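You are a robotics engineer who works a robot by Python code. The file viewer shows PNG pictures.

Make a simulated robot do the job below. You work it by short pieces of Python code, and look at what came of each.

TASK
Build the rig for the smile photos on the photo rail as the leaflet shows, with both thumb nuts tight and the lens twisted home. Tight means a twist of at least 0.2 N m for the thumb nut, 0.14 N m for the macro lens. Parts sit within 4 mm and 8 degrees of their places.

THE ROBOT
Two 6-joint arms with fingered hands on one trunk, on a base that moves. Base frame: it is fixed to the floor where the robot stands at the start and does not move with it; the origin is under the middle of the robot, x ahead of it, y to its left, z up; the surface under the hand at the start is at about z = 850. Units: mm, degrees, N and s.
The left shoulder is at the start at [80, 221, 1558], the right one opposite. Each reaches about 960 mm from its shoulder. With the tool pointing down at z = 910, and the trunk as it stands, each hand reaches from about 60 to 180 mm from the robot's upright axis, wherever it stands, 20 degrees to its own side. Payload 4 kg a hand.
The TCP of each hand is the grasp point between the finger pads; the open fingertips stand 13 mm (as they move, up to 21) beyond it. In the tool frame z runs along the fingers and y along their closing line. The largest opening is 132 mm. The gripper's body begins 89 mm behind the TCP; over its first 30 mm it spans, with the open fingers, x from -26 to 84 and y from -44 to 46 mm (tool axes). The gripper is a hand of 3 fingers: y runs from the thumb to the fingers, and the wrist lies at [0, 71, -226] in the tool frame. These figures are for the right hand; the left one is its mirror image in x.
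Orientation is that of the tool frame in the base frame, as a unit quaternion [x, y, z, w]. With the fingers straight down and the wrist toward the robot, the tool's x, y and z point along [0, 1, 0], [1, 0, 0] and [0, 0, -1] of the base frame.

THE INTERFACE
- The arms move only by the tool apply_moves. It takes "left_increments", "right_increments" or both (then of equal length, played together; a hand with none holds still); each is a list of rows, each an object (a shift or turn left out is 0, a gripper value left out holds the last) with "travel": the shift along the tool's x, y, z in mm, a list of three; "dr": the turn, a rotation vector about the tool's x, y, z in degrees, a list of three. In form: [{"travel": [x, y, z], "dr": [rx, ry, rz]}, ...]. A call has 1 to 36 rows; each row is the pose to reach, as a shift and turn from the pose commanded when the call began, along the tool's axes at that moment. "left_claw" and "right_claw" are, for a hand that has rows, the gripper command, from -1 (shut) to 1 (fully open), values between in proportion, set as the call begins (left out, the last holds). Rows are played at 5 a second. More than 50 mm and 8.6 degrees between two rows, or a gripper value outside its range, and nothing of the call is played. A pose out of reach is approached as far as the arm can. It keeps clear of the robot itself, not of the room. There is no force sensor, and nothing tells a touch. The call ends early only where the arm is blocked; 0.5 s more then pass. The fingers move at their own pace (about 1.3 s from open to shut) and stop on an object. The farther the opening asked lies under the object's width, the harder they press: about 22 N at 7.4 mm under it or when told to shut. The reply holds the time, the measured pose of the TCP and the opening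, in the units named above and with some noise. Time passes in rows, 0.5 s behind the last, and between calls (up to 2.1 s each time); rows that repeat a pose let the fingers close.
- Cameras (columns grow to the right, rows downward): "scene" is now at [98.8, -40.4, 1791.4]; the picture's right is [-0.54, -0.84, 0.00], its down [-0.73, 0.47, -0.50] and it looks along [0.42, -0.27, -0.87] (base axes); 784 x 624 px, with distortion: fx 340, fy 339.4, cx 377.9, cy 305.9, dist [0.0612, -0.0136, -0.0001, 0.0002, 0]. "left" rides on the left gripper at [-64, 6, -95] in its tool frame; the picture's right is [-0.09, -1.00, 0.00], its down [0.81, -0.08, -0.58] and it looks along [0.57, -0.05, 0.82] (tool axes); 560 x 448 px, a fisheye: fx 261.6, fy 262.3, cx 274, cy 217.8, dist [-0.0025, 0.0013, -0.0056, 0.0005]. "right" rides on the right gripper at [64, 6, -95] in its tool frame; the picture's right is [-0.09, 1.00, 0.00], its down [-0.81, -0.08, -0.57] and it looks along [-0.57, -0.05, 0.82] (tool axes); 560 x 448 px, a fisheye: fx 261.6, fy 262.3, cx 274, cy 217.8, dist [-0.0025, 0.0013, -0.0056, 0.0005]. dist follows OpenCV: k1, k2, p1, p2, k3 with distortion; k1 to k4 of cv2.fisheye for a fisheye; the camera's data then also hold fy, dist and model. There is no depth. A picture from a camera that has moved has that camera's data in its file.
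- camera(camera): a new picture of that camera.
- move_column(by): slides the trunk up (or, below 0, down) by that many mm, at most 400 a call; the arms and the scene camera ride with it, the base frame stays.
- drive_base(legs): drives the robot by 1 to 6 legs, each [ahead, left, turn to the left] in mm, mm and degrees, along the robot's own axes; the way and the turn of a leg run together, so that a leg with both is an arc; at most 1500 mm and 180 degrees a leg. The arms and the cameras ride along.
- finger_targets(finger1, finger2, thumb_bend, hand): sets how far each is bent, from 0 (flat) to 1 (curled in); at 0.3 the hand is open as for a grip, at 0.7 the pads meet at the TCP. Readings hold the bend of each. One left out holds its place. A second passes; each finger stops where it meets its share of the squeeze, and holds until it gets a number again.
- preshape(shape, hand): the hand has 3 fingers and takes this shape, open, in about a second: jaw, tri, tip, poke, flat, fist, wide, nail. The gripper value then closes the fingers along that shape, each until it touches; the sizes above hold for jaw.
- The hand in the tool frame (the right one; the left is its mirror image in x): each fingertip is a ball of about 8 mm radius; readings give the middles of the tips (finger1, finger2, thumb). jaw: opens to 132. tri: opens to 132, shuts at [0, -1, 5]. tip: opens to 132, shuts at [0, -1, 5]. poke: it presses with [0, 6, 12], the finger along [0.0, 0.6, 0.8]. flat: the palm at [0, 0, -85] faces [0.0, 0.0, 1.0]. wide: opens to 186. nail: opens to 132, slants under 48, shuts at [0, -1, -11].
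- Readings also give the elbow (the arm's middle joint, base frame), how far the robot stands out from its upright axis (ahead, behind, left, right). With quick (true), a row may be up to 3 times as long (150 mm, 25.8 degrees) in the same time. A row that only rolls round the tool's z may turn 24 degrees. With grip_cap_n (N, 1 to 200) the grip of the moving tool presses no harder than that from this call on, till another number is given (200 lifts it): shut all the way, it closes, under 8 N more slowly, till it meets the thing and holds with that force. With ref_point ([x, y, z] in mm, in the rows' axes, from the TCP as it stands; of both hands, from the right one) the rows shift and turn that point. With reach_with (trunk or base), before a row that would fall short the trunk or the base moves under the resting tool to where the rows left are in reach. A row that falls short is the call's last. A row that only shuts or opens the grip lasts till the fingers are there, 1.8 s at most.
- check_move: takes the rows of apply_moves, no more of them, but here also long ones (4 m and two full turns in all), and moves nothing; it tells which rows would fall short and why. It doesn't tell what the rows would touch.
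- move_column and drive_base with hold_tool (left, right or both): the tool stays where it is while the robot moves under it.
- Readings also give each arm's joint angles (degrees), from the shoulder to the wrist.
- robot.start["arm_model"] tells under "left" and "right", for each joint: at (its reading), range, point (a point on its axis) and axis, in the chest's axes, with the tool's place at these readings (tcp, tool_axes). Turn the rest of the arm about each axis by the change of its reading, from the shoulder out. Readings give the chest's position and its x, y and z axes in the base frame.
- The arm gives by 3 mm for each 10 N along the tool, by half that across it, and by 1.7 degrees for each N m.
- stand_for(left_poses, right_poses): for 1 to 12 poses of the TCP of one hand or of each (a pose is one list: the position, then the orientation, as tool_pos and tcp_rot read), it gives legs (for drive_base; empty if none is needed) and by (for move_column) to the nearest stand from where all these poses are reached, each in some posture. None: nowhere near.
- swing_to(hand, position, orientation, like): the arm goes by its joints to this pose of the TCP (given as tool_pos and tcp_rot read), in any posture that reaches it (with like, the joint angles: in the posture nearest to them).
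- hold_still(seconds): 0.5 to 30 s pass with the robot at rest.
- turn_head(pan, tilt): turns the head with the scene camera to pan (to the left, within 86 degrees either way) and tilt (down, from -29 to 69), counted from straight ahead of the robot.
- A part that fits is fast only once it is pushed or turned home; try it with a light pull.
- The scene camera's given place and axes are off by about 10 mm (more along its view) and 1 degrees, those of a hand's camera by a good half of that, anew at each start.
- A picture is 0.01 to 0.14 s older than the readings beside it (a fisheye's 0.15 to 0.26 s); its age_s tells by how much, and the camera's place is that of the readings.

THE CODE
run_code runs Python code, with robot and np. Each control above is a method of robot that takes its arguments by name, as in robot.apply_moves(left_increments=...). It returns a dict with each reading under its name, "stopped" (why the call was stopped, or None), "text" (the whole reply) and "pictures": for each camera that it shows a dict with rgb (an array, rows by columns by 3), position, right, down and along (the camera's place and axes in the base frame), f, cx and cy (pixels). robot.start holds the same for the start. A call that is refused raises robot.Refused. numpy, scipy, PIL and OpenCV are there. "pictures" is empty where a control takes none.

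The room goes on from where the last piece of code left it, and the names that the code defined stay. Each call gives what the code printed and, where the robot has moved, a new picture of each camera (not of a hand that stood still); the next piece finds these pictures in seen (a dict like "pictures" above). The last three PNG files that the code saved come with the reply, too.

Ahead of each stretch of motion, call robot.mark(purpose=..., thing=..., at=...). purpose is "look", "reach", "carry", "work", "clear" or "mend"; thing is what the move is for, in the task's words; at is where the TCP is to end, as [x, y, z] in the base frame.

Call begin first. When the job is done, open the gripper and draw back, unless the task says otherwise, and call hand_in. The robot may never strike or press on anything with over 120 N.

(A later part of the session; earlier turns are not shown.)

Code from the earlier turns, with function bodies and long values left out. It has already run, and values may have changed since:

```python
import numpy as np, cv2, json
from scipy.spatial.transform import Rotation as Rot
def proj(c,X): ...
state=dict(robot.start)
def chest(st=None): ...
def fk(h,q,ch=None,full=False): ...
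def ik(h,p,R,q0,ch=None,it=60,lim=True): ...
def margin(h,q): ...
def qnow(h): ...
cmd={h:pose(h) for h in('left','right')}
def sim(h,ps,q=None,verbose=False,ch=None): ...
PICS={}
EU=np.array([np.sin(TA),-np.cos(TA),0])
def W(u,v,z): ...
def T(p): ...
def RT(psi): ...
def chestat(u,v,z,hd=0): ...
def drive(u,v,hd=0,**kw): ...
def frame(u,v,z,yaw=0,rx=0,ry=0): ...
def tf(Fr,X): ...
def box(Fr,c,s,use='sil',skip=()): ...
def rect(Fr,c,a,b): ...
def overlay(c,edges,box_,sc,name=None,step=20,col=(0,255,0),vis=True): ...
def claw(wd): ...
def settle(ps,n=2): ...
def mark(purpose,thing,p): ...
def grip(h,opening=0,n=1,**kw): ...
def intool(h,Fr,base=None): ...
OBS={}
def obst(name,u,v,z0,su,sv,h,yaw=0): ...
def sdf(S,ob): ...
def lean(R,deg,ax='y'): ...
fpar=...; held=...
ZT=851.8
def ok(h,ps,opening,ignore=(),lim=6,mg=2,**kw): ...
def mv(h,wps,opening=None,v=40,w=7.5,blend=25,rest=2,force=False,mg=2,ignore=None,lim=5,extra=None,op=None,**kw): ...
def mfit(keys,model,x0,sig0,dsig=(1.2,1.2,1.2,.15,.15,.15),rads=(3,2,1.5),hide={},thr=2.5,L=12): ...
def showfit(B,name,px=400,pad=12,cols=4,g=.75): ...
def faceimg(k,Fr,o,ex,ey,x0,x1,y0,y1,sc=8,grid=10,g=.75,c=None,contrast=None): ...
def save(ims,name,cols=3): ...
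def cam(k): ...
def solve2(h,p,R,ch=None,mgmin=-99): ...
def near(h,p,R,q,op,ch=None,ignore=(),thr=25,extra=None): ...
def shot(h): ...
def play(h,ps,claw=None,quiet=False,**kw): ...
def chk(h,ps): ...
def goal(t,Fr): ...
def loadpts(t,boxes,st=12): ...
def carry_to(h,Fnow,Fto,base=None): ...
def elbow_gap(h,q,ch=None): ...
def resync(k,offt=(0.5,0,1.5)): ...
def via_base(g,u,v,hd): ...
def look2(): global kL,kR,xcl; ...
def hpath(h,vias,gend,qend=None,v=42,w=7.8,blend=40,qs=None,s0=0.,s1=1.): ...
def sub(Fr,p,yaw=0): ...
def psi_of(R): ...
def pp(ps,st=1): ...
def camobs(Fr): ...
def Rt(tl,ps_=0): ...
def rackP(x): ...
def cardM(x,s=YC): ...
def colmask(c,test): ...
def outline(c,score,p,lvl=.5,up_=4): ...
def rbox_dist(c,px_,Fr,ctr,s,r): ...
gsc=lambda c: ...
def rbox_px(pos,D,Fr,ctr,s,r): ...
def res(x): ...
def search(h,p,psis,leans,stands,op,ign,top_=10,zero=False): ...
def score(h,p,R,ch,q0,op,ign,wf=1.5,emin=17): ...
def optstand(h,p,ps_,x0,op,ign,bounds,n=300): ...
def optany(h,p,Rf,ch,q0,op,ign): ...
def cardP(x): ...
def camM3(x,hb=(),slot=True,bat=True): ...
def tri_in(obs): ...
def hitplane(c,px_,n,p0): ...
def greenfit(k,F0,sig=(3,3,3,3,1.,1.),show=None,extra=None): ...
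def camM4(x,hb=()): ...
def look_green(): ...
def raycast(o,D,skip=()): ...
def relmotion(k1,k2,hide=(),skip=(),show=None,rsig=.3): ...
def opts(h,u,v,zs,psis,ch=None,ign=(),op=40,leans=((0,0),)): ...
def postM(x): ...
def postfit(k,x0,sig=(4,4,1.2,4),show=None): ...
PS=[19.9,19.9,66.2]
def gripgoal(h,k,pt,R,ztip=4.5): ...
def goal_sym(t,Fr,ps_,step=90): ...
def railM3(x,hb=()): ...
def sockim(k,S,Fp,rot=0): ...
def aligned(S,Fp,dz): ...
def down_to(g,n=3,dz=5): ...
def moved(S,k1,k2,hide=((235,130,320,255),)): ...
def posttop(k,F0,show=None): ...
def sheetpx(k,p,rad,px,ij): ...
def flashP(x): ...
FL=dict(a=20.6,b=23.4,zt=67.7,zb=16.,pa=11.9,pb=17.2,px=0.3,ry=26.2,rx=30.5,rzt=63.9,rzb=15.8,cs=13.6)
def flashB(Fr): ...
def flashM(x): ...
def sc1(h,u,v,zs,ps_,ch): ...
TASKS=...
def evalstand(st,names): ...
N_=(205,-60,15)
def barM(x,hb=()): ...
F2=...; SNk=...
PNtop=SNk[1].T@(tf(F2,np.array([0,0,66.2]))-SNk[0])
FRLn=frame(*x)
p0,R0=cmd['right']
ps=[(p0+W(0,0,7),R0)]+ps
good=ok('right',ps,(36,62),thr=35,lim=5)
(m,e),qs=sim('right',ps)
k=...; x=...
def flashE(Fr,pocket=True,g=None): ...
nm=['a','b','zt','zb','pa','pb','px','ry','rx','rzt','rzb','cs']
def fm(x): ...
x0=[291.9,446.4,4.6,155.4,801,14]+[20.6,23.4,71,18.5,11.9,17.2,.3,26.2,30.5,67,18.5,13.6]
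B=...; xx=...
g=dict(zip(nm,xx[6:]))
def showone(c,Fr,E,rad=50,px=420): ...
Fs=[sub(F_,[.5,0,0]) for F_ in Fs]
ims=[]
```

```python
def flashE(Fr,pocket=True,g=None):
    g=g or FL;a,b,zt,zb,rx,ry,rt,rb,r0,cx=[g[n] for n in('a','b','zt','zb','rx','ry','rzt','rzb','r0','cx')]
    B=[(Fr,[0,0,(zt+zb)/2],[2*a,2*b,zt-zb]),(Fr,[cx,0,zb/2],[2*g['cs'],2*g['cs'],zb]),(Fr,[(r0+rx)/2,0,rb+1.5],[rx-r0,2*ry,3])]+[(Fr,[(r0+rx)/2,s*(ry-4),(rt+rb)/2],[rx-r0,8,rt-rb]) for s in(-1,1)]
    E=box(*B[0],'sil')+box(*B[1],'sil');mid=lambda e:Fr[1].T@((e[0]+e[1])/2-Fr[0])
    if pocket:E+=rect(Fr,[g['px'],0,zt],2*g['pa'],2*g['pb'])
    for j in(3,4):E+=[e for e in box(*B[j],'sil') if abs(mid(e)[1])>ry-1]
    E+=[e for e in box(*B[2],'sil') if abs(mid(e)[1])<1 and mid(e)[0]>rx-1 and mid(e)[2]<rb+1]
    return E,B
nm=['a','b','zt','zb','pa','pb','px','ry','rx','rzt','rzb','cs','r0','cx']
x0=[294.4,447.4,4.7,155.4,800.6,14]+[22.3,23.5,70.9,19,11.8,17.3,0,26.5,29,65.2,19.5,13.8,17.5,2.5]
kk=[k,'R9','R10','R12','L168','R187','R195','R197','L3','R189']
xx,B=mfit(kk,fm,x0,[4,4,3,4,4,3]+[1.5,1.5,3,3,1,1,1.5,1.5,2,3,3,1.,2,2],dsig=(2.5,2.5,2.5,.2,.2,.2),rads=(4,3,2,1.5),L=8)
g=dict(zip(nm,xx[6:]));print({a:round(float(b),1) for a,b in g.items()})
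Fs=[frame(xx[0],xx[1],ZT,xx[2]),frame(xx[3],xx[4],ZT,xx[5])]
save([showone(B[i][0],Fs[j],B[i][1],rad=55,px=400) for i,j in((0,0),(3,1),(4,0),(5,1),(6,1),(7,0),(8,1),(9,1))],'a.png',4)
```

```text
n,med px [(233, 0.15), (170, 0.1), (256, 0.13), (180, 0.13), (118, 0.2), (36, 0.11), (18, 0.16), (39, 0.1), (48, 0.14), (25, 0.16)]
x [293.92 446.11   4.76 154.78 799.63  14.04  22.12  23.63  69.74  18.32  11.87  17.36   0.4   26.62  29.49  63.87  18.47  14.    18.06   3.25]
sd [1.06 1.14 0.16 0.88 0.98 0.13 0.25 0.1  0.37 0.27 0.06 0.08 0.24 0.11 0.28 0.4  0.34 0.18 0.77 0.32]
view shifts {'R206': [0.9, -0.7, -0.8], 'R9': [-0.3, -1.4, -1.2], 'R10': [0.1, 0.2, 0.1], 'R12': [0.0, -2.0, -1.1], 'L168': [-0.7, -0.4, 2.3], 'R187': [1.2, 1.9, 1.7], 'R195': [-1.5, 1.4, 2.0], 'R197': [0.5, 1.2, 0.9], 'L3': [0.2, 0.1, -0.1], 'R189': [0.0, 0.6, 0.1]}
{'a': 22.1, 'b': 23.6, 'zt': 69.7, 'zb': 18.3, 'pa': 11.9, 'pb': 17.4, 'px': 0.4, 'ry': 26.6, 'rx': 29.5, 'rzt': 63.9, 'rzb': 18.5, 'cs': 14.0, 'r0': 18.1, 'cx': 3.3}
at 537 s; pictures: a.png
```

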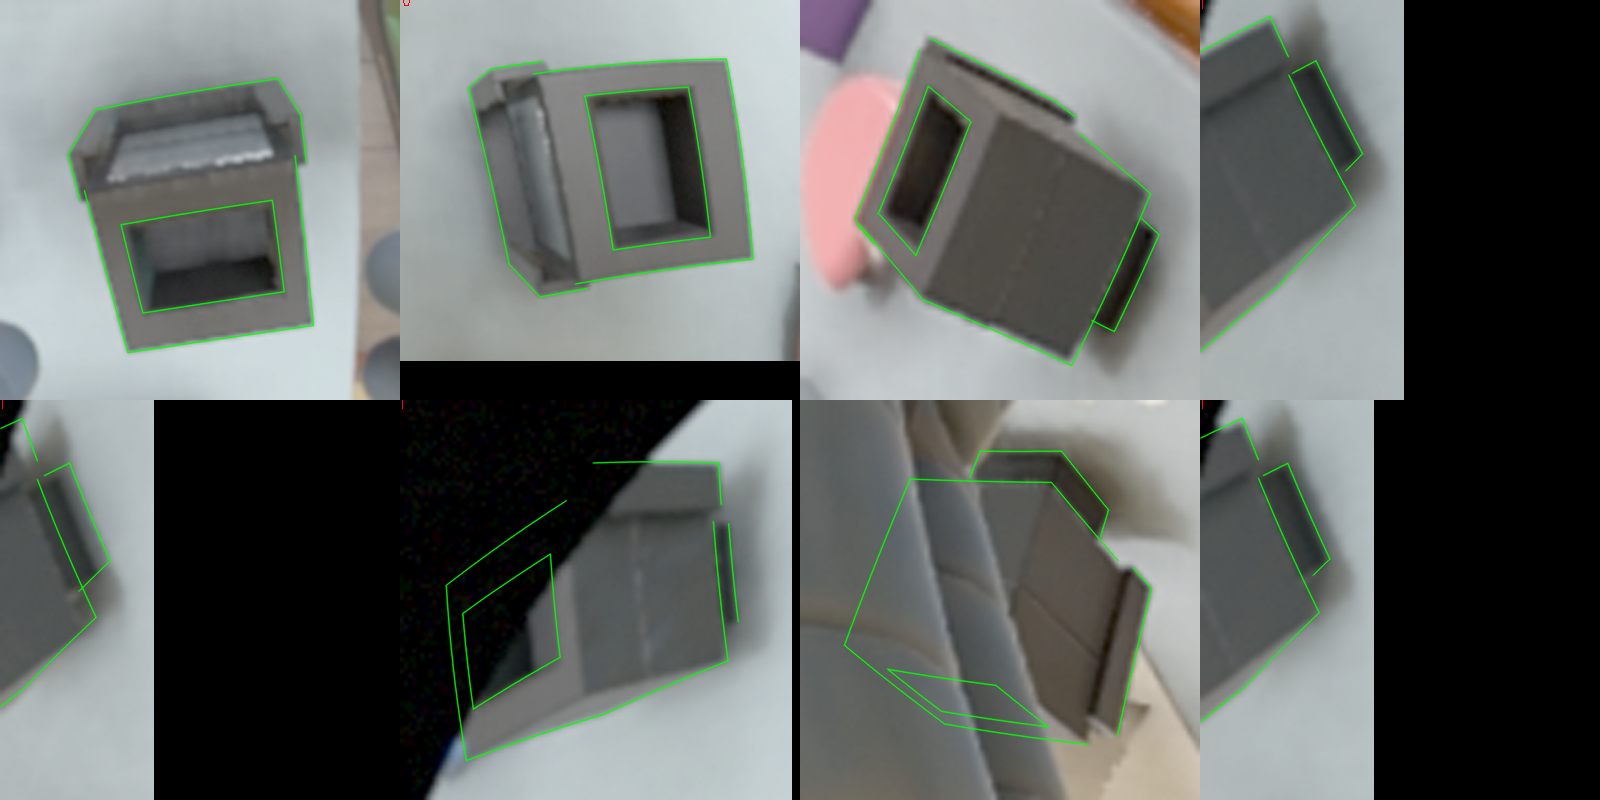

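```python
FL.update({n:float(v) for n,v in g.items()})
def flashfit(k,F0,sig=(4,4,2,3,.3,.3),hb=(),show=None,rads=(4,3,2,1.5),pocket=True):
    Ff=lambda x:(F0[0]+F0[1]@x[:3],F0[1]@Rot.from_rotvec(np.radians(x[[4,5,3]])).as_matrix())
    def m(x):
        E,B=flashE(Ff(x),pocket);return E,B+list(hb)
    x,B=mfit([k],m,np.zeros(6),sig,dsig=(),rads=rads,L=8)
    if show:showfit(B,show,600,g=.5)
    Fr=Ff(x);t=intool(PICS[k]['h'],Fr,PICS[k]['base']);print('pose',fpar(Fr).round(2),'in hand',t[0].round(2));return Fr,t
Ff2,_=flashfit(k,frame(293,446.8,ZT,4.76))
gR=gripgoal('right',k,tf(Ff2,np.array([-2,0,54.])),RT(180+fpar(Ff2)[3]))
mv('right',[(gR[0]+W(0,0,24),gR[1]),gR],v=13,blend=5,opening=60,ignore=('flash2','table'))
k=shot('right');Ff2,tF=flashfit(k,Ff2,show='a.png');print(intool('right',sub(Ff2,[-2,0,54]),PICS[k]['base'])[0])
```

```text
n,med px [(171, 0.11)]
x [-0.35 -0.07  0.89 -0.07  0.12  0.15]
sd [0.13 0.23 0.18 0.14 0.2  0.15]
pose [292.66 446.7  852.69   4.69   0.12   0.15] in hand [ -0.53   1.42 110.58]
right rows 6 margin 7.4 err 0.0 near {} qend [  -4.   -9.    0.  106.  -10.  -59. -164.]
right t 538.3 T [293.6  448.51 909.8 ] d [ 1.75  2.23 -3.13] w 60.2 mg 7.4
R207
n,med px [(197, 0.14)]
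x [ 1.39  0.   -1.9  -0.06 -0.09  0.39]
sd [0.09 0.15 0.08 0.11 0.14 0.13]
pose [294.03 446.82 850.79   4.63   0.02   0.54] in hand [ 1.37  2.17 59.23]
[-0.08  2.02  5.22]
at 538 s; pictures: scene, right, a.png
```

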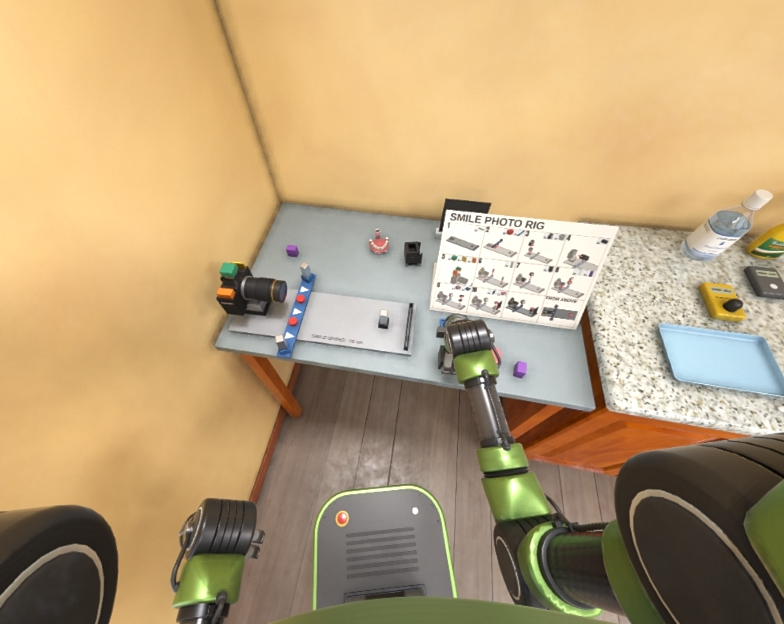

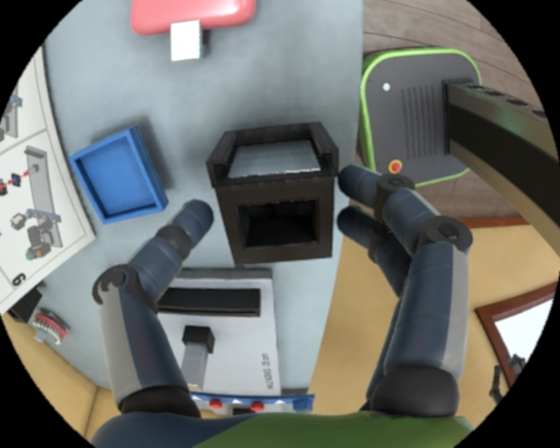

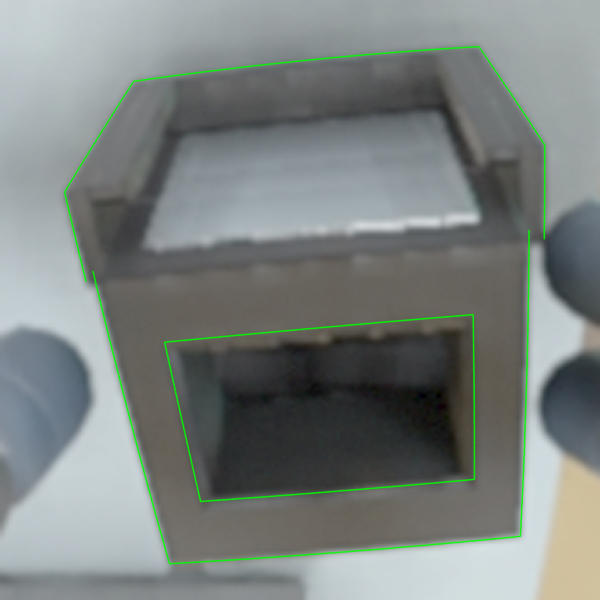

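```python
p,R=cmd['right'];play('right',[(p+R@np.array([0,1.4,0]),R)]*3,-1,grip_cap_n=14);print(state['right_fingertips'])
k=shot('right');Ff2,tF=flashfit(k,Ff2,sig=(2,2,2,2,1,1))
OBS.pop('flash2');exF=loadpts(tF,[([3.7,0,44],[52,53,52]),([3.3,0,9],[28,28,18])])
SNw=sub(FRLn,[-82.9,-124.6,28.4],24.6);print(fpar(SNw))
def onpost(S,dz,top=(0.8,-0.5,48)):return frame(*T(tf(S,np.array([top[0]-FL['cx'],top[1],top[2]+dz]))),fpar(S)[3])
g=goal(tF,onpost(SNw,13));g=(g[0]+W(0,0,2),g[1]);p0,R0=cmd['right']
ps=hpath('right',[p0+W(-2,0,60),W(200,440,1015),W(-60,415,1035),g[0]+W(14,2,18)],g,blend=40,s0=.06,s1=.97);ps=[(p0+W(0,0,7),R0)]+ps
good=ok('right',ps,46,thr=35,extra=exF,ignore=('table',));(m,e),qs=sim('right',ps);print(min(elbow_gap('right',q) for q in qs),T(g[0]))
```

```text
right t 539.5 pos [ 330.5 -420.9  911.2] d_cmd [ 2.71 -1.71 -1.73] rot_err [-0.2  -0.3   0.04] w 43.8 stopped None q [  -3.4   -9.9    0.   107.   -10.5  -58.2 -164.1]
[[12.0, 29.2, 4.8], [-12.0, 30.0, 5.7], [0.0, -30.9, 4.0]]
R208
n,med px [(179, 0.19)]
x [ 0.06  0.84  1.36 -0.06  0.01 -0.28]
sd [0.1  0.19 0.09 0.13 0.18 0.14]
pose [294.04 447.66 852.14   4.57   0.04   0.26] in hand [ 1.45 -0.02 58.72]
[-151.73  406.17  894.89   26.18   -0.2     0.1 ]
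right rows 15 margin 6.1 err 0.0 near {('postN', 'load'): (17, 14)} qend [ -48.   35.    0.   65.  -25.  -68. -141.]
28.178284707846572 [-155.28  403.87 1016.61]
at 539 s; pictures: scene, right
```

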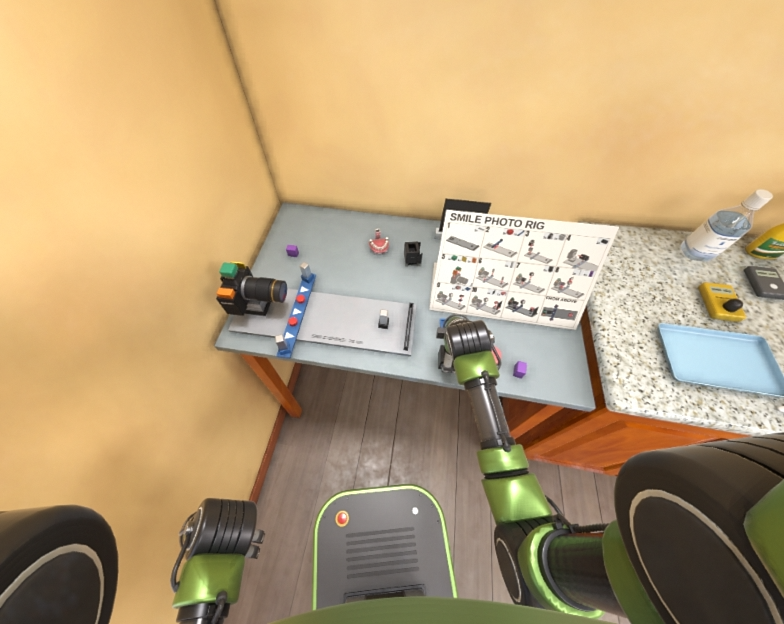

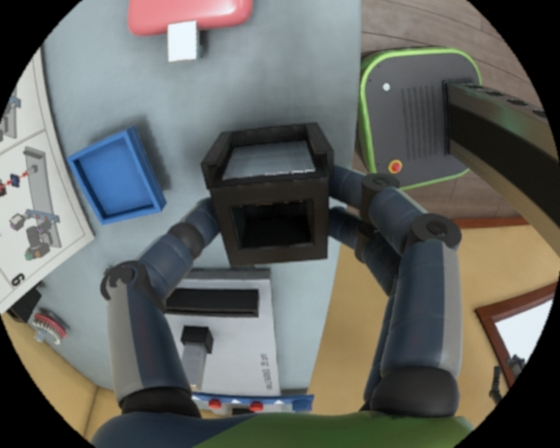

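```python
if good and chk('right',ps).startswith('every row'):
    mark('carry','flash head',g[0]+W(0,0,-30))
    play('right',settle(ps,2));k=shot('right')
    Ff2,tF2=flashfit(k,held(k,tF),sig=(1,1,.5,1,1,1),show='a.png')
    hbF=[(b[0],b[1],np.array(b[2])+1.5) for b in flashE(Ff2)[1]]
    xb,B=mfit([k],lambda x:barM(x,hbF),fpar(FRLn),[4,4,2,1,.3,.3],dsig=(),rads=(4,3,2,1.5));showfit(B,'b.png',800)
    SNk=sub(frame(*xb),[-82.9,-124.6,28.4],24.6);print(SNk[1].T@(tf(Ff2,np.array([FL['cx'],0,0]))-SNk[0]),fpar(SNk))
    save([faceimg(k,SNk,[0,0,0],[0,-1,0],[1,0,0],-25,25,-5,30,sc=14,grid=5,g=.6)],'c.png')
```

```text
every row is in reach
right fingertips at the last pose, as now bent (base frame): [[406.0, 1.0, 1009.0], [403.0, 25.0, 1009.0], [465.0, 21.0, 1010.0]]
right t 543.8 pos [ 433.9   18.6 1012.9] d_cmd [ 1.57  1.01 -3.71] rot_err [-0.02 -0.19 -0.11] w 43.5 stopped None q [ -48.1   34.3    0.    65.5  -25.   -67.7 -140.5]
R209
n,med px [(185, 0.12)]
x [0.03 0.08 0.68 0.22 0.82 0.02]
sd [0.09 0.17 0.08 0.11 0.16 0.12]
pose [-155.71  405.43  954.76   26.39    0.94   -0.  ] in hand [ 1.48 -0.1  58.05]
n,med px [(227, 0.18)]
x [-71.03 531.41 867.73   1.55  -0.32   0.26]
sd [0.1  0.12 0.56 0.06 0.19 0.28]
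[-1.59  2.74 57.56] [-150.41  404.79  897.21   26.15   -0.18    0.37]
at 544 s; pictures: scene, right, a.png, b.png, c.png
```

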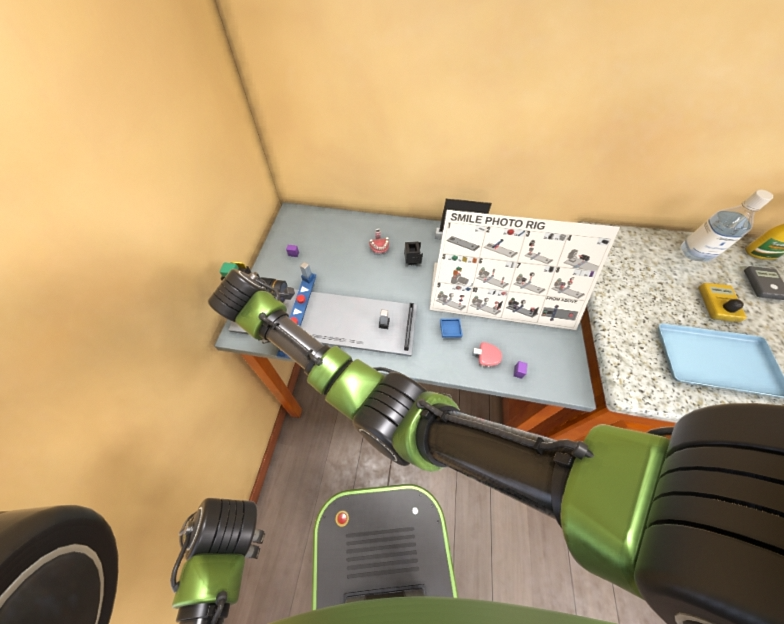

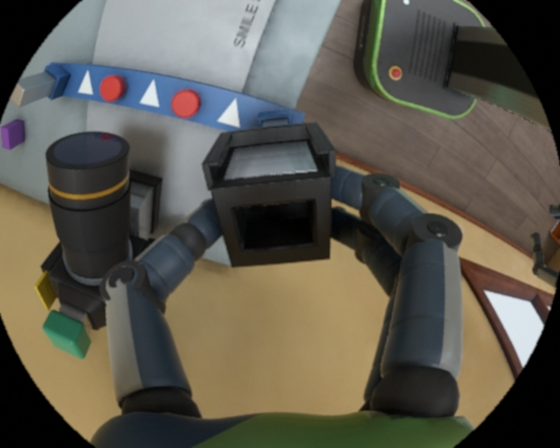

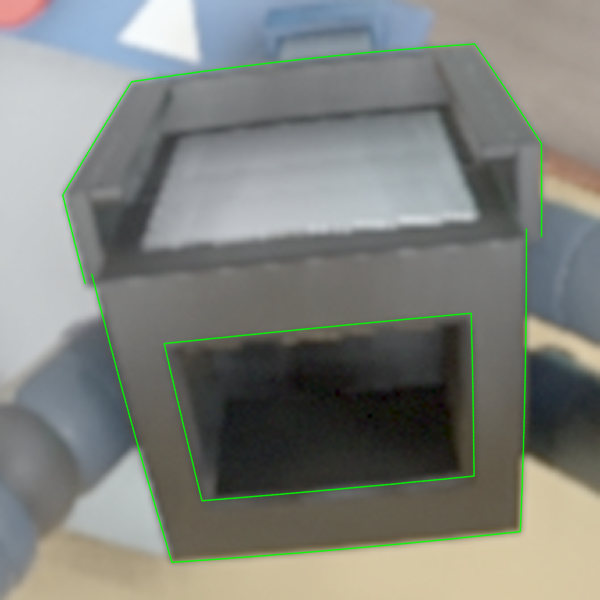

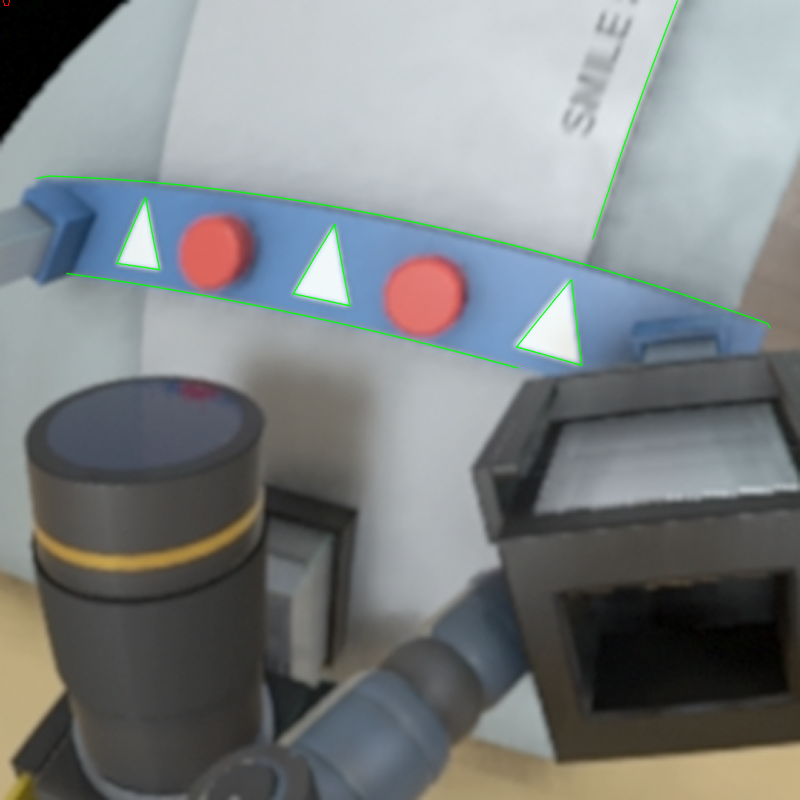

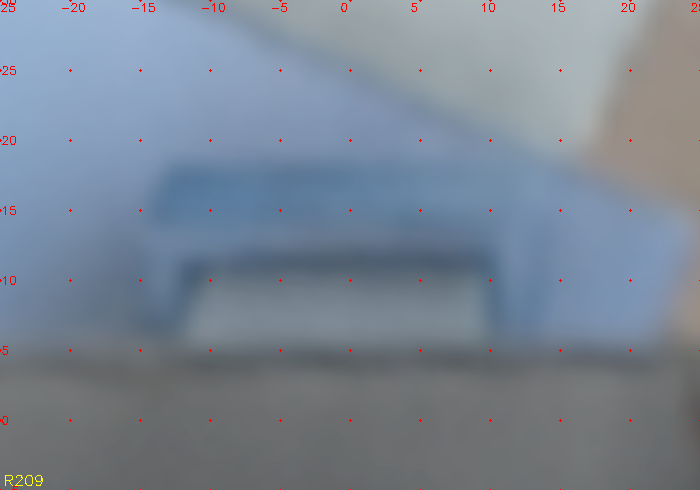

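```python
def look_flash(tF_,xb,S_,top):
    k=shot(S_[0]);Ff,t=flashfit(k,held(k,tF_),sig=(1,1,.5,1,1,1));hbF=[(b[0],b[1],np.array(b[2])+1.5) for b in flashE(Ff)[1]]
    xb,B=mfit([k],lambda x:barM(x,hbF),xb,[4,4,2,1,.3,.3],dsig=(),rads=(4,3,2,1.5));S=sub(frame(*xb),[-82.9,S_[1]*124.6,28.4],-S_[1]*24.6)
    print('collar - post top',(S[1].T@(tf(Ff,np.array([FL['cx'],0,0]))-S[0])-top).round(2),'yaw',round(fpar(Ff)[3]-fpar(S)[3],1));return k,Ff,t,xb,S
TOPN=np.array([0.8,0.0,47.5])
g=carry_to('right',Ff2,onpost(SNk,3.5,TOPN));print(T(g[0]-cmd['right'][0]))
play('right',settle(down_to(g,3,4),2))
k,Ff2,tF2,xb,SNk=look_flash(tF2,xb,('right',-1),TOPN)
save([faceimg(k,SNk,[0,0,0],[0,-1,0],[1,0,0],-25,25,-5,30,sc=14,grid=5,g=.6)],'c.png')
```

```text
[ 2.87 -0.53 -6.52]
right t 544.9 pos [ 432.    14.4 1007.9] d_cmd [ 1.09 -0.64 -2.19] rot_err [-0.38  0.07  0.29] w 43.5 stopped None q [ -47.9   34.3    0.    64.8  -24.3  -68.  -140.9]
R210
n,med px [(182, 0.14)]
x [ 0.07  0.07  0.02 -0.07  0.07 -0.09]
sd [0.1  0.17 0.09 0.12 0.17 0.12]
pose [-151.14  404.73  950.04   26.29   -0.12   -0.26] in hand [ 1.56 -0.17 58.03]
n,med px [(224, 0.17)]
x [-71.69 532.15 867.1    1.51  -0.31   0.41]
sd [0.1  0.11 0.56 0.06 0.19 0.28]
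collar - post top [ 1.55 -0.8   5.82] yaw 0.2
at 545 s; pictures: scene, right, c.png
```

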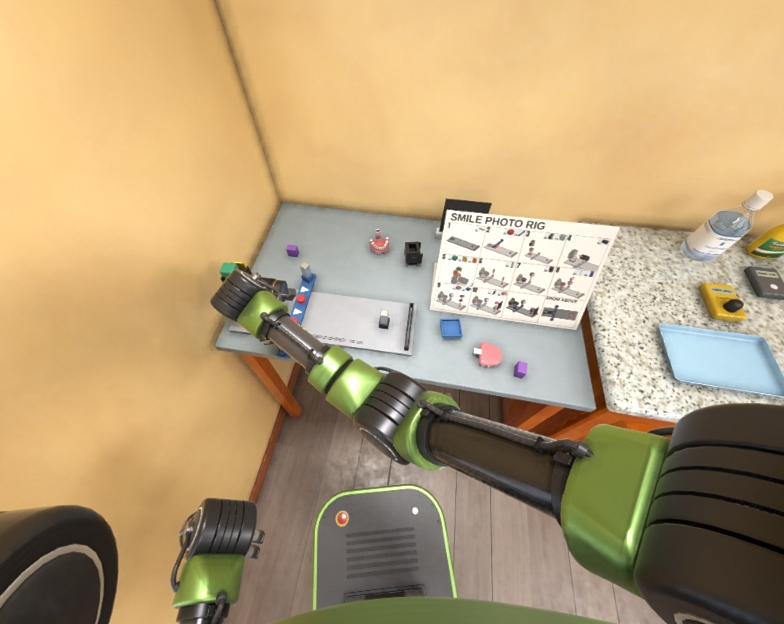

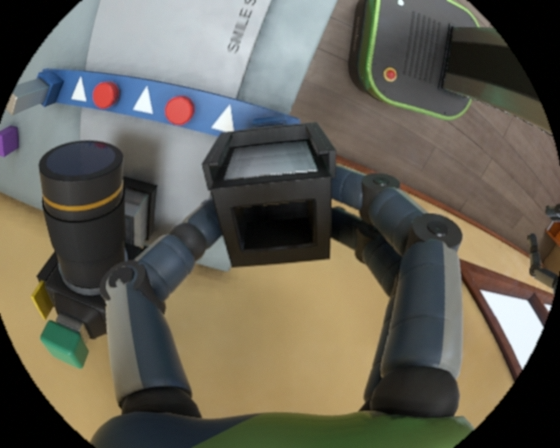

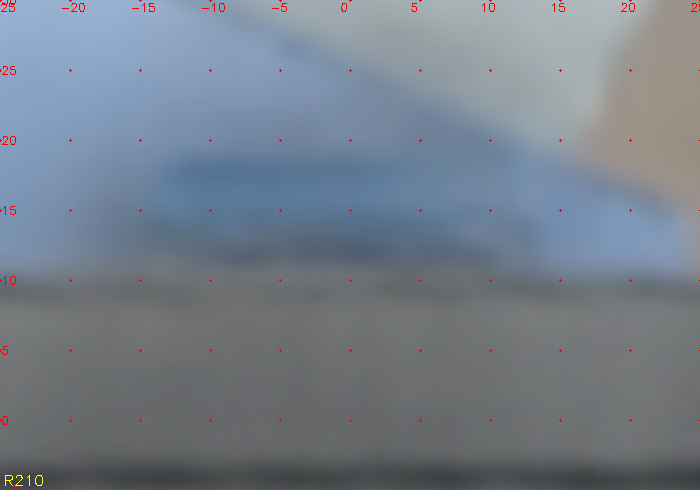

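```python
d=SNk[1]@np.array([-1.1,0.6,0]);p,R=cmd['right']
play('right',[(p+d+W(0,0,z),R) for z in(-1.5,-4,-6.5,-9,-11.5,-11.5,-11.5)])
k0=k;k,Ff2,tF3,xb,SNk=look_flash(tF2,xb,('right',-1),TOPN);relmotion(k0,k,hide=[(195,115,345,275)]);
```

```text
right t 546.6 pos [432.4  14.8 995.7] d_cmd [ 1.04 -1.41 -2.9 ] rot_err [-0.3   0.15  0.29] w 43.5 stopped None q [ -47.8   34.3    0.    62.7  -24.6  -66.1 -140.1]
R211
n,med px [(186, 0.17)]
x [-0.56 -0.04  0.03  0.03 -0.03  0.6 ]
sd [0.09 0.18 0.08 0.12 0.17 0.11]
pose [-151.53  404.99  937.74   26.28   -0.2     0.39] in hand [ 1.   -0.14 58.  ]
n,med px [(227, 0.17)]
x [-71.45 531.54 866.36   1.5   -0.35   0.54]
sd [0.1  0.11 0.55 0.05 0.18 0.28]
collar - post top [ 1.33  0.27 -6.05] yaw 0.2
n 150 med 0.3 tcp moved [ -0.03   0.92 -12.32] read [  0.12   0.61 -12.32] cmd [ -1.25   0.05 -11.49] rot [-0.02 -0.17  0.03]
at 547 s; pictures: scene, right
```

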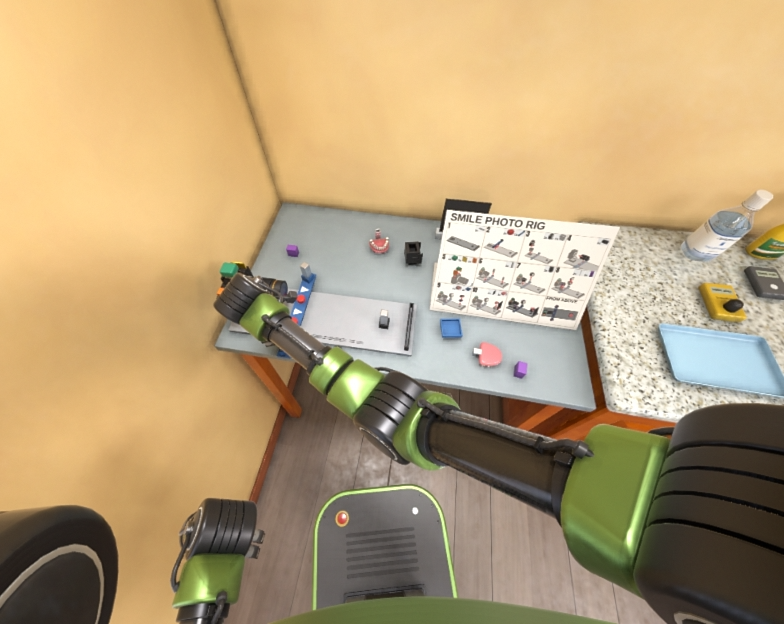

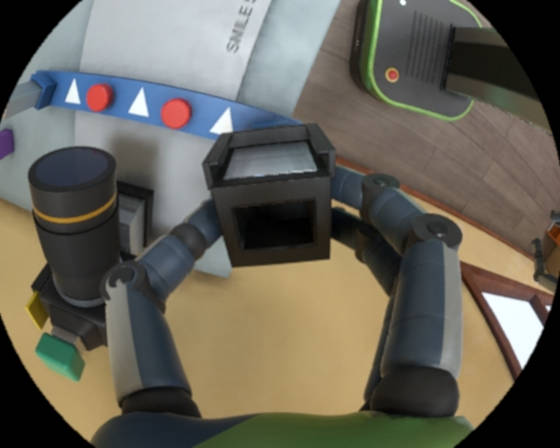

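```python
d=SNk[1]@np.array([-0.8,-0.1,0]);p,R=cmd['right']
play('right',[(p+d+W(0,0,z),R) for z in(-3,-6.5,-9.5,-9.5)])
k0=k;k,Ff2,tF3,xb,SNk=look_flash(tF3,xb,('right',-1),TOPN)
mark('clear','flash head',cmd['right'][0]+W(0,0,40));grip('right',60,2)
k=shot('right');Ff2,t=flashfit(k,Ff2,sig=(2,2,3,2,2,2),show='a.png');hbF=[(b[0],b[1],np.array(b[2])+1.5) for b in flashE(Ff2)[1]]
xb,B=mfit([k],lambda x:barM(x,hbF),xb,[4,4,2,1,.3,.3],dsig=(),rads=(4,3,2,1.5));SNk=sub(frame(*xb),[-82.9,-124.6,28.4],24.6)
print('collar - post top',(SNk[1].T@(tf(Ff2,np.array([FL['cx'],0,0]))-SNk[0])-TOPN).round(2))
```

```text
right t 547.6 pos [432.2  14.8 986.7] d_cmd [ 1.04 -2.19 -2.41] rot_err [-0.38  0.07  0.29] w 43.5 stopped None q [ -47.8   34.3    0.    61.4  -24.9  -64.9 -139.4]
R212
n,med px [(185, 0.11)]
x [ 0.08  0.05 -0.12  0.01 -0.16 -0.12]
sd [0.08 0.18 0.09 0.12 0.17 0.11]
pose [-150.79  404.52  928.62   26.31   -0.31    0.2 ] in hand [ 1.08 -0.19 58.13]
n,med px [(231, 0.18)]
x [-70.43 532.01 863.79   1.51  -0.3    0.61]
sd [0.1  0.1  0.54 0.05 0.18 0.28]
collar - post top [  0.68  -0.34 -12.59] yaw 0.2
right t 548.9 pos [432.1  14.9 987. ] d_cmd [ 0.94 -2.09 -2.11] rot_err [-0.38  0.07  0.29] w 59.5 stopped None q [ -47.8   34.3    0.    61.4  -24.9  -64.9 -139.4]
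   T [-152.65  404.51  987.  ] tips [[11.8, 38.6, 5.2], [-11.6, 38.3, 5.3], [0.0, -39.4, 3.7]]
R213
n,med px [(226, 0.11)]
x [-1.72  0.79 -3.79  0.15  0.49 -0.18]
sd [0.09 0.19 0.08 0.11 0.17 0.12]
pose [-152.69  404.44  924.83   26.46    0.18    0.02] in hand [-0.62 -1.11 62.19]
n,med px [(233, 0.21)]
x [-70.8  531.95 865.57   1.44  -0.16   0.82]
sd [0.1  0.1  0.54 0.06 0.18 0.28]
collar - post top [ -0.68   0.39 -18.17]
at 549 s; pictures: scene, right, a.png
```

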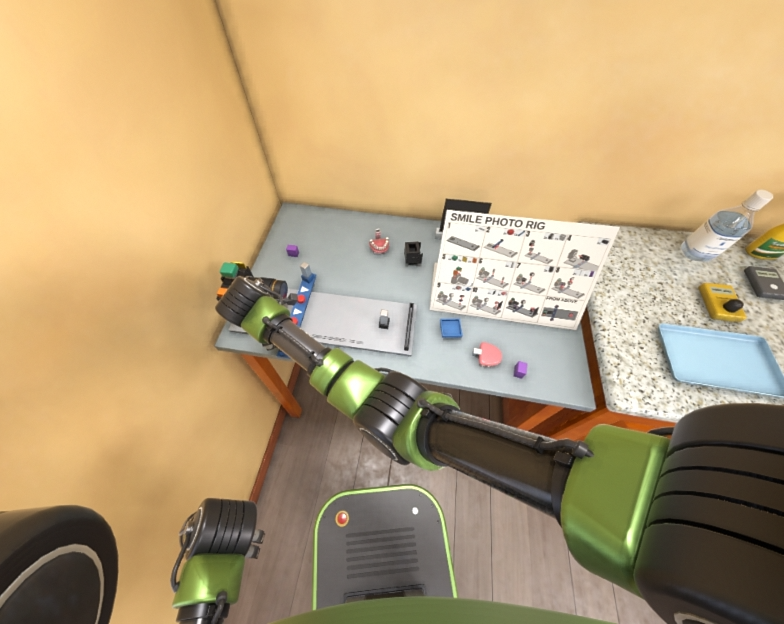

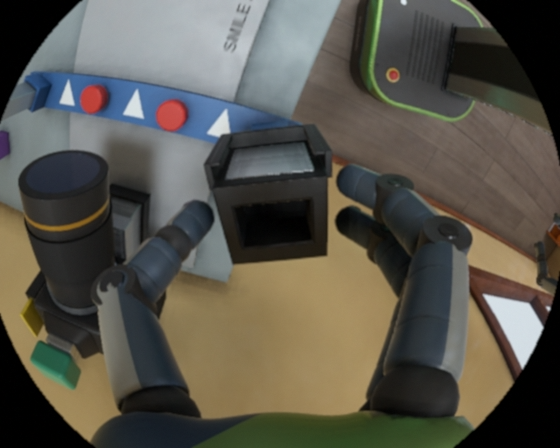

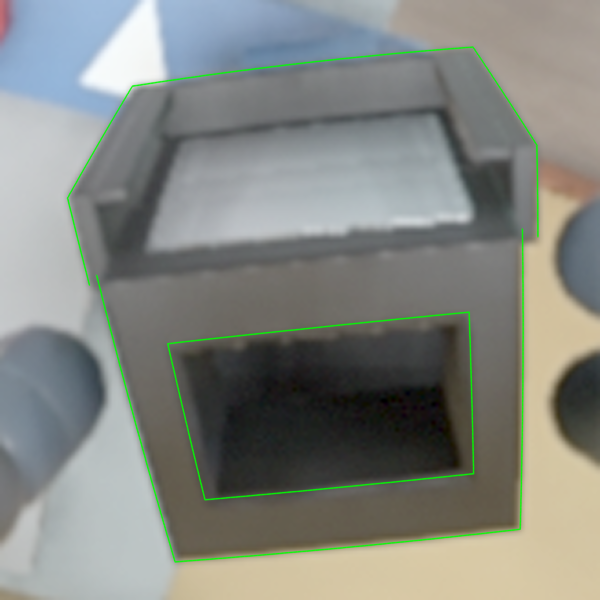

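```python
FN=frame(-153.3,404.8,923.0,26.3);OBS['flashN']=(sub(FN,[3.7,0,44]),np.array([26,26.6,26.]))
def diffscore(ch,u,tls=(2,5,8,11)):
    best=(-99,None)
    for tl in tls:
        s_=min(score('right',W(u,893.3,z),Rt(tl,0),ch,np.array([10,45,0,25,-5,-100,-10.]),20,('table','rack','diff1','diff2'))[0] for z in(919,))
        best=max(best,(round(s_),tl)) if best[1] else (round(s_),tl)
    return best
TASKS['fardiff']=[[('right',-139,647,(1005,1062),a)] for a in(67,247)]
TASKS['purp1']=[[('left',-245,764,(880,935),a),('left',-161,657,(1000,1045),b)] for a in(90,-90) for b in(-23,157)]
TASKS['flash1']=[[(h,155,801,(910,960),14+a),(h,-161,657,(982,1020),-23+a)] for a in(0,180) for h in('left','right')]
RES_={}
for u in(100,140,180,220):
  for v in(230,255):
    for hd in(-8,0,8,16):
      for z in(1480,1506,1540,1580):
        st=(u,v,z,hd);o=evalstand(st,['flash1','fardiff','purp1']);ch=chestat(*st);o['d1']=diffscore(ch,488.5);o['d2']=diffscore(ch,558.4);RES_[st]=o
for st,o in sorted(RES_.items(),key=lambda a:-min(v[0] for k_,v in a[1].items()))[:12]:print(st,o)
```

```text
(100, 230, 1480, 8) {'flash1': (37, 'l', 194), 'fardiff': (12, 'r', 247), 'purp1': (43, 'l', -90), 'd1': (15, 5), 'd2': (19, 11)}
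(140, 230, 1480, 0) {'flash1': (33, 'l', 194), 'fardiff': (12, 'r', 247), 'purp1': (35, 'l', -90), 'd1': (24, 8), 'd2': (32, 11)}
(100, 230, 1506, 16) {'flash1': (36, 'l', 194), 'fardiff': (8, 'r', 247), 'purp1': (43, 'l', -90), 'd1': (16, 5), 'd2': (26, 8)}
(100, 255, 1540, 8) {'flash1': (28, 'l', 194), 'fardiff': (7, 'r', 247), 'purp1': (40, 'l', -90), 'd1': (28, 8), 'd2': (22, 11)}
(140, 230, 1506, 8) {'flash1': (36, 'l', 194), 'fardiff': (6, 'r', 247), 'purp1': (42, 'l', -90), 'd1': (18, 8), 'd2': (24, 11)}
(100, 255, 1480, 0) {'flash1': (26, 'l', 194), 'fardiff': (5, 'r', 247), 'purp1': (27, 'l', -90), 'd1': (16, 5), 'd2': (18, 11)}
(100, 255, 1506, 8) {'flash1': (28, 'l', 194), 'fardiff': (5, 'r', 247), 'purp1': (40, 'l', -90), 'd1': (11, 5), 'd2': (27, 8)}
(180, 230, 1480, 0) {'flash1': (38, 'l', 194), 'fardiff': (5, 'r', 247), 'purp1': (41, 'l', -90), 'd1': (19, 5), 'd2': (28, 8)}
(180, 255, 1480, -8) {'flash1': (7, 'l', 194), 'fardiff': (5, 'r', 247), 'purp1': (12, 'l', -90), 'd1': (21, 8), 'd2': (21, 11)}
(140, 230, 1480, 8) {'flash1': (36, 'l', 194), 'fardiff': (4, 'r', 247), 'purp1': (44, 'l', -90), 'd1': (5, 2), 'd2': (17, 8)}
(140, 255, 1506, 0) {'flash1': (20, 'l', 194), 'fardiff': (4, 'r', 247), 'purp1': (22, 'l', -90), 'd1': (20, 8), 'd2': (25, 11)}
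(140, 255, 1480, 0) {'flash1': (23, 'l', 194), 'fardiff': (3, 'r', 247), 'purp1': (25, 'l', -90), 'd1': (6, 2), 'd2': (18, 8)}
at 549 s; pictures: none, as the robot has not moved
```

```python
def diffpair(ch,u,tl,ly):
    Rp=Rot.from_rotvec(EU*np.radians(tl)).as_matrix()@lean(RT(0),ly);s1=score('right',W(u,893.3,919),Rp,ch,np.array([10,45,0,25,-5,-100,-10.]),20,('table','rack','diff1','diff2'))[0]
    best=(-99,0)
    for ps_,q0 in((247,[-50,30,0,55,10,-60,160]),(67,[-50,45,0,35,0,-105,-15])):
        R=RT(ps_)@RT(0).T@Rp;m=99
        for z in(1005,1062):
            q,e=ik('right',W(-139,647,z),R,np.array(q0,float),ch,it=40);m=min(m,margin('right',q)*4-e*5,elbow_gap('right',q,ch),(q[3]-14)*3)
        best=max(best,(round(m),ps_))
    return round(s1),best
out=[]
for st in[(u,v,z,hd) for u in(100,140,180) for v in(220,240) for z in(1470,1500) for hd in(0,8)]:
    ch=chestat(*st)
    for u in(488.5,558.4):
        for tl in(5,8,11):
            for ly in(-12,0,12):
                s1,b=diffpair(ch,u,tl,ly);out.append((min(s1,b[0]),st,u,tl,ly,s1,b))
for o in sorted(out,key=lambda a:-a[0])[:14]:print(o)
```

```text
(19, (100, 220, 1470, 0), 488.5, 11, 0, 23, (19, 247))
(17, (140, 220, 1470, 0), 488.5, 11, 12, 29, (17, 247))
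(15, (100, 220, 1500, 8), 488.5, 8, 0, 29, (15, 247))
(15, (100, 240, 1500, 0), 488.5, 11, 0, 25, (15, 247))
(14, (100, 220, 1500, 8), 488.5, 11, 0, 20, (14, 247))
(13, (100, 220, 1470, 8), 488.5, 5, 0, 16, (13, 247))
(13, (100, 220, 1470, 8), 488.5, 8, 12, 26, (13, 247))
(13, (100, 240, 1470, 0), 488.5, 8, 0, 16, (13, 247))
(13, (100, 240, 1470, 0), 558.4, 11, 0, 28, (13, 247))
(13, (140, 220, 1470, 0), 488.5, 8, 0, 29, (13, 247))
(13, (140, 220, 1470, 8), 558.4, 11, 12, 28, (13, 247))
(12, (100, 220, 1470, 8), 488.5, 11, 12, 12, (15, 247))
(12, (100, 220, 1470, 8), 558.4, 11, 0, 21, (12, 247))
(12, (100, 240, 1470, 0), 488.5, 5, 0, 13, (12, 247))
at 549 s; pictures: none, as the robot has not moved
```

```python
F_=(105,232,8);chF=chestat(105,232,1506,8)
gend=(W(470,890,1168),Rt(12,100));q,e=ik('right',*gend,np.array([10,30,0,90,-43,-109,-100.]),chF,it=60);print(q.round(),e,near('right',*gend,q,30,chF,thr=80))
gv_=via_base(gend,*F_);print(T(gv_[0]),psi_of(gv_[1]))
p0,R0=cmd['right']
ps=hpath('right',[p0+W(0,0,52),W(100,470,1110)],gv_,blend=35,s0=.06);ps=[(p0+W(0,0,7),R0)]+ps
good=ok('right',ps,60,thr=45,lim=4);(m,e),qs=sim('right',ps);print(min(elbow_gap('right',q) for q in qs))
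def drivecheck(qs_,st0,st1,ops,z,extra={}):
    for h,q in qs_.items():
        o={}
        for s in np.linspace(0,1,15):
            st=np.array(st0)*(1-s)+np.array(st1)*s;ch=chestat(st[0],st[1],z,st[2]);p,R=fk(h,q,ch)[:2]
            for k_,d in near(h,p,R,q,ops[h],ch,thr=60).items():o[k_]=min(o.get(k_,99),d)
            if h in extra:
                S=np.c_[extra[h][:,:3]@R.T+p,extra[h][:,3]]
                for k_,ob in OBS.items():
                    d=sdf(S,ob).min()
                    if d<60:o[k_+'/load']=min(o.get(k_+'/load',99),int(d))
        print(h,o)
drivecheck({'right':qs[-1],'left':qnow('left')},N_,F_,{'right':60,'left':36},1506)
```

```text
[  18.   28.    0.  102.  -36. -101. -122.] 0.0016355271556096134 {}
[ 490.29  636.07 1168.  ] 106.6
right rows 21 margin 14.1 err 0.0 near {('lens', 'fin'): (42, 0), ('flashN', 'fin'): (2, 0)} qend [  18.   29.    0.  101.  -36. -100. -122.]
35.986403923403316
right {'leaflet/fin': 29}
left {'flashN/arm': 39, 'flashN/hand': 33, 'flashN/fin': 36}
at 549 s; pictures: none, as the robot has not moved
```

```python
if chk('right',ps).startswith('every row'):
    play('right',ps)
    mark('reach','second flash head and first diffuser',W(488.5,893.3,919))
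    drive(*F_)
    kr=shot('right');resync(kr);kl=shot('left');resync(kl);print(T(chest()[0]),T(cmd['right'][0]),T(cmd['left'][0]))
```

```text
every row is in reach
right fingertips at the last pose, as now bent (base frame): [[437.0, -631.0, 1158.0], [461.0, -632.0, 1163.0], [446.0, -708.0, 1164.0]]
right t 554.5 pos [ 446.8 -666.2 1164.7] d_cmd [ 1.51  2.14 -3.3 ] rot_err [-0.04 -0.04  0.17] w 59.7 stopped None q [  18.1   27.7    0.   102.3  -35.9 -100.3 -121.9]
ok [185.2, -171.4, -10.5] [102.97 230.38   0.  ]
left t 557.3 pos [344.3  73.3 918.7] d_cmd [-1.39 -1.69 -4.18] rot_err [ 0.02  0.1  -0.03] w 35.8 stopped None q [ -0.9 -53.4   0.  132.3 -35.1 -79.4 -98.3]
right t 557.3 pos [ 692.6 -725.  1164.7] d_cmd [-0.78  1.32 -3.3 ] rot_err [-0.02  0.04 -0.04] w 59.7 stopped None q [  18.    27.8    0.   102.3  -35.9 -100.4 -121.9]
R214
L215
[ 104.23  231.96 1506.3 ] [ 465.91  887.74 1165.31] [-180.05  302.57  920.38]
at 557 s; pictures: scene, right, left
```

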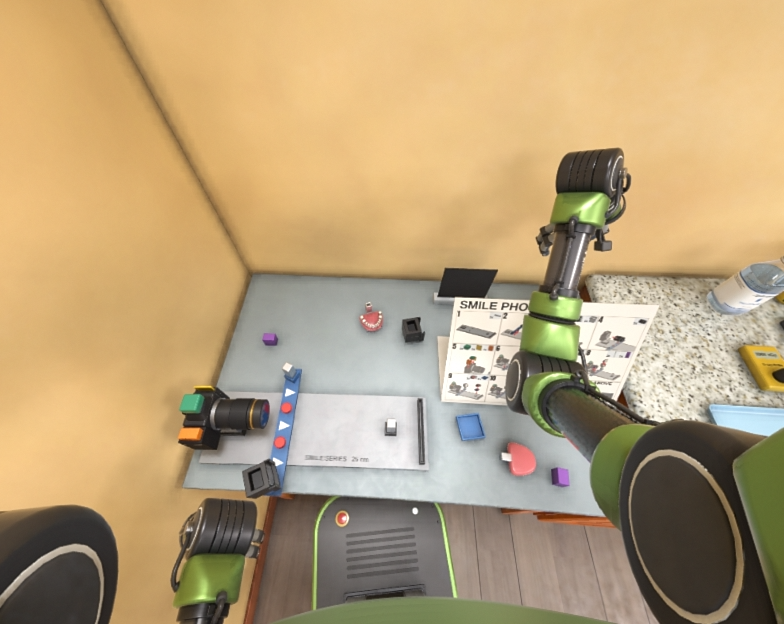

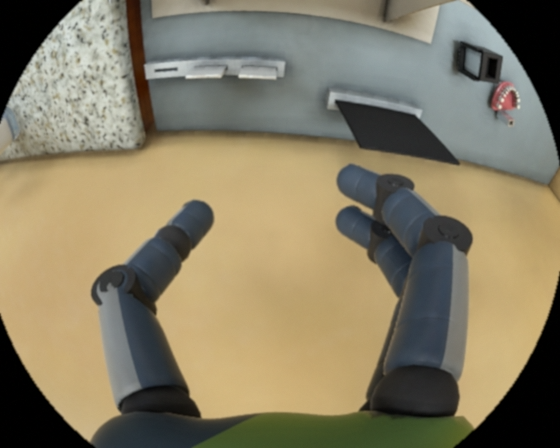

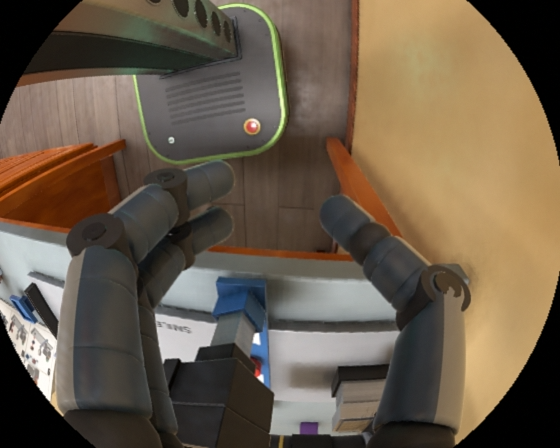

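```python
for h in('left','right'):
  for a in(0,90,180):
    for lx,ly in((0,0),(-6,0),(-12,0),(0,-15),(0,15)):
        o=[]
        for u,v,z,ps_ in((155,801,910,14+a),(155,801,955,14+a),(-161,657,1018,-23+a),(-161,657,982,-23+a)):
            R=lean(lean(RT(ps_),lx,'x'),ly,'y');s=[q for q in solve2(h,W(u,v,z),R) if q[5]<0]
            if not s:o=None;break
            q=s[0];n=near(h,W(u,v,z),R,q,60,ignore=('flash1','postF','table'),thr=25);o.append((round(margin(h,q)),int(elbow_gap(h,q)),int(q[3]),int(q[6]),n))
        if o:print(h,a,lx,ly,o)
```

```text
left 180 0 0 [(48, 40, 59, -123, {'leaflet/arm': 11}), (44, 39, 68, -128, {'leaflet/arm': 24}), (23, 43, 121, 149, {}), (25, 42, 116, 146, {})]
left 180 -6 0 [(45, 50, 55, -127, {'leaflet/arm': 5}), (41, 48, 64, -131, {}), (20, 45, 119, 151, {}), (22, 44, 114, 149, {})]
left 180 -12 0 [(41, 61, 49, -130, {'leaflet/arm': 7}), (38, 58, 59, -133, {}), (18, 47, 116, 153, {}), (20, 45, 111, 152, {})]
left 180 0 -15 [(37, 56, 38, -120, {'leaflet/arm': -32}), (41, 51, 51, -127, {'leaflet/arm': -16}), (22, 45, 124, 150, {}), (23, 46, 119, 149, {})]
left 180 0 15 [(47, 34, 69, -124, {}), (44, 34, 77, -127, {}), (21, 49, 114, 151, {}), (24, 47, 110, 147, {})]
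right 180 0 15 [(6, 40, 87, -166, {}), (2, 41, 94, -169, {}), (13, 39, 52, -105, {}), (18, 40, 45, -100, {})]
at 557 s; pictures: none, as the robot has not moved
```

```python
for a in(90,0):
  for lx in(0,-6,6) if a==90 else (-15,-20,-25):
    for ly in(-40,-32,-25,-20,20,25,32,40):
        o=[]
        for u,v,z,ps_ in((155,801,910,14+a),(155,801,955,14+a),(-161,657,1015,-23+a),(-161,657,980,-23+a)):
            R=lean(lean(RT(ps_),ly,'y'),lx,'x');s=[q for q in solve2('left',W(u,v,z),R) if q[5]<0]
            if not s:o=None;break
            q=s[0];n=near('left',W(u,v,z),R,q,60,ignore=('flash1','postF','table'),thr=30);o.append((round(margin('left',q)),int(elbow_gap('left',q)),int(q[3]),int(q[6]),n))
        if o:print(a,lx,ly,o)
```

```text
90 0 -40 [(53, 20, 75, 118, {'leaflet/arm': 13, 'leaflet/hand': 26}), (52, 20, 84, 120, {'leaflet/arm': 14, 'leaflet/hand': 16}), (4, 35, 114, 42, {}), (7, 34, 109, 36, {'trigger/arm': 30})]
90 0 -32 [(55, 23, 75, 116, {'leaflet/arm': 18}), (53, 23, 83, 119, {'leaflet/arm': 17, 'leaflet/hand': 20}), (0, 43, 115, 50, {}), (4, 41, 110, 45, {})]
90 -6 -40 [(42, 17, 72, 130, {'leaflet/arm': 0, 'leaflet/hand': 22}), (43, 17, 81, 129, {'leaflet/arm': 0, 'leaflet/hand': 8}), (9, 29, 118, 42, {}), (13, 28, 113, 37, {})]
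90 -6 -32 [(46, 21, 72, 125, {'leaflet/arm': 5, 'leaflet/hand': 28}), (45, 21, 81, 126, {'leaflet/arm': 3, 'leaflet/hand': 13}), (5, 37, 118, 50, {}), (9, 36, 113, 46, {})]
90 -6 -25 [(48, 27, 71, 123, {'leaflet/arm': 11}), (46, 27, 79, 125, {'leaflet/arm': 6, 'leaflet/hand': 18}), (1, 43, 117, 57, {}), (5, 41, 113, 52, {})]
at 557 s; pictures: none, as the robot has not moved
```

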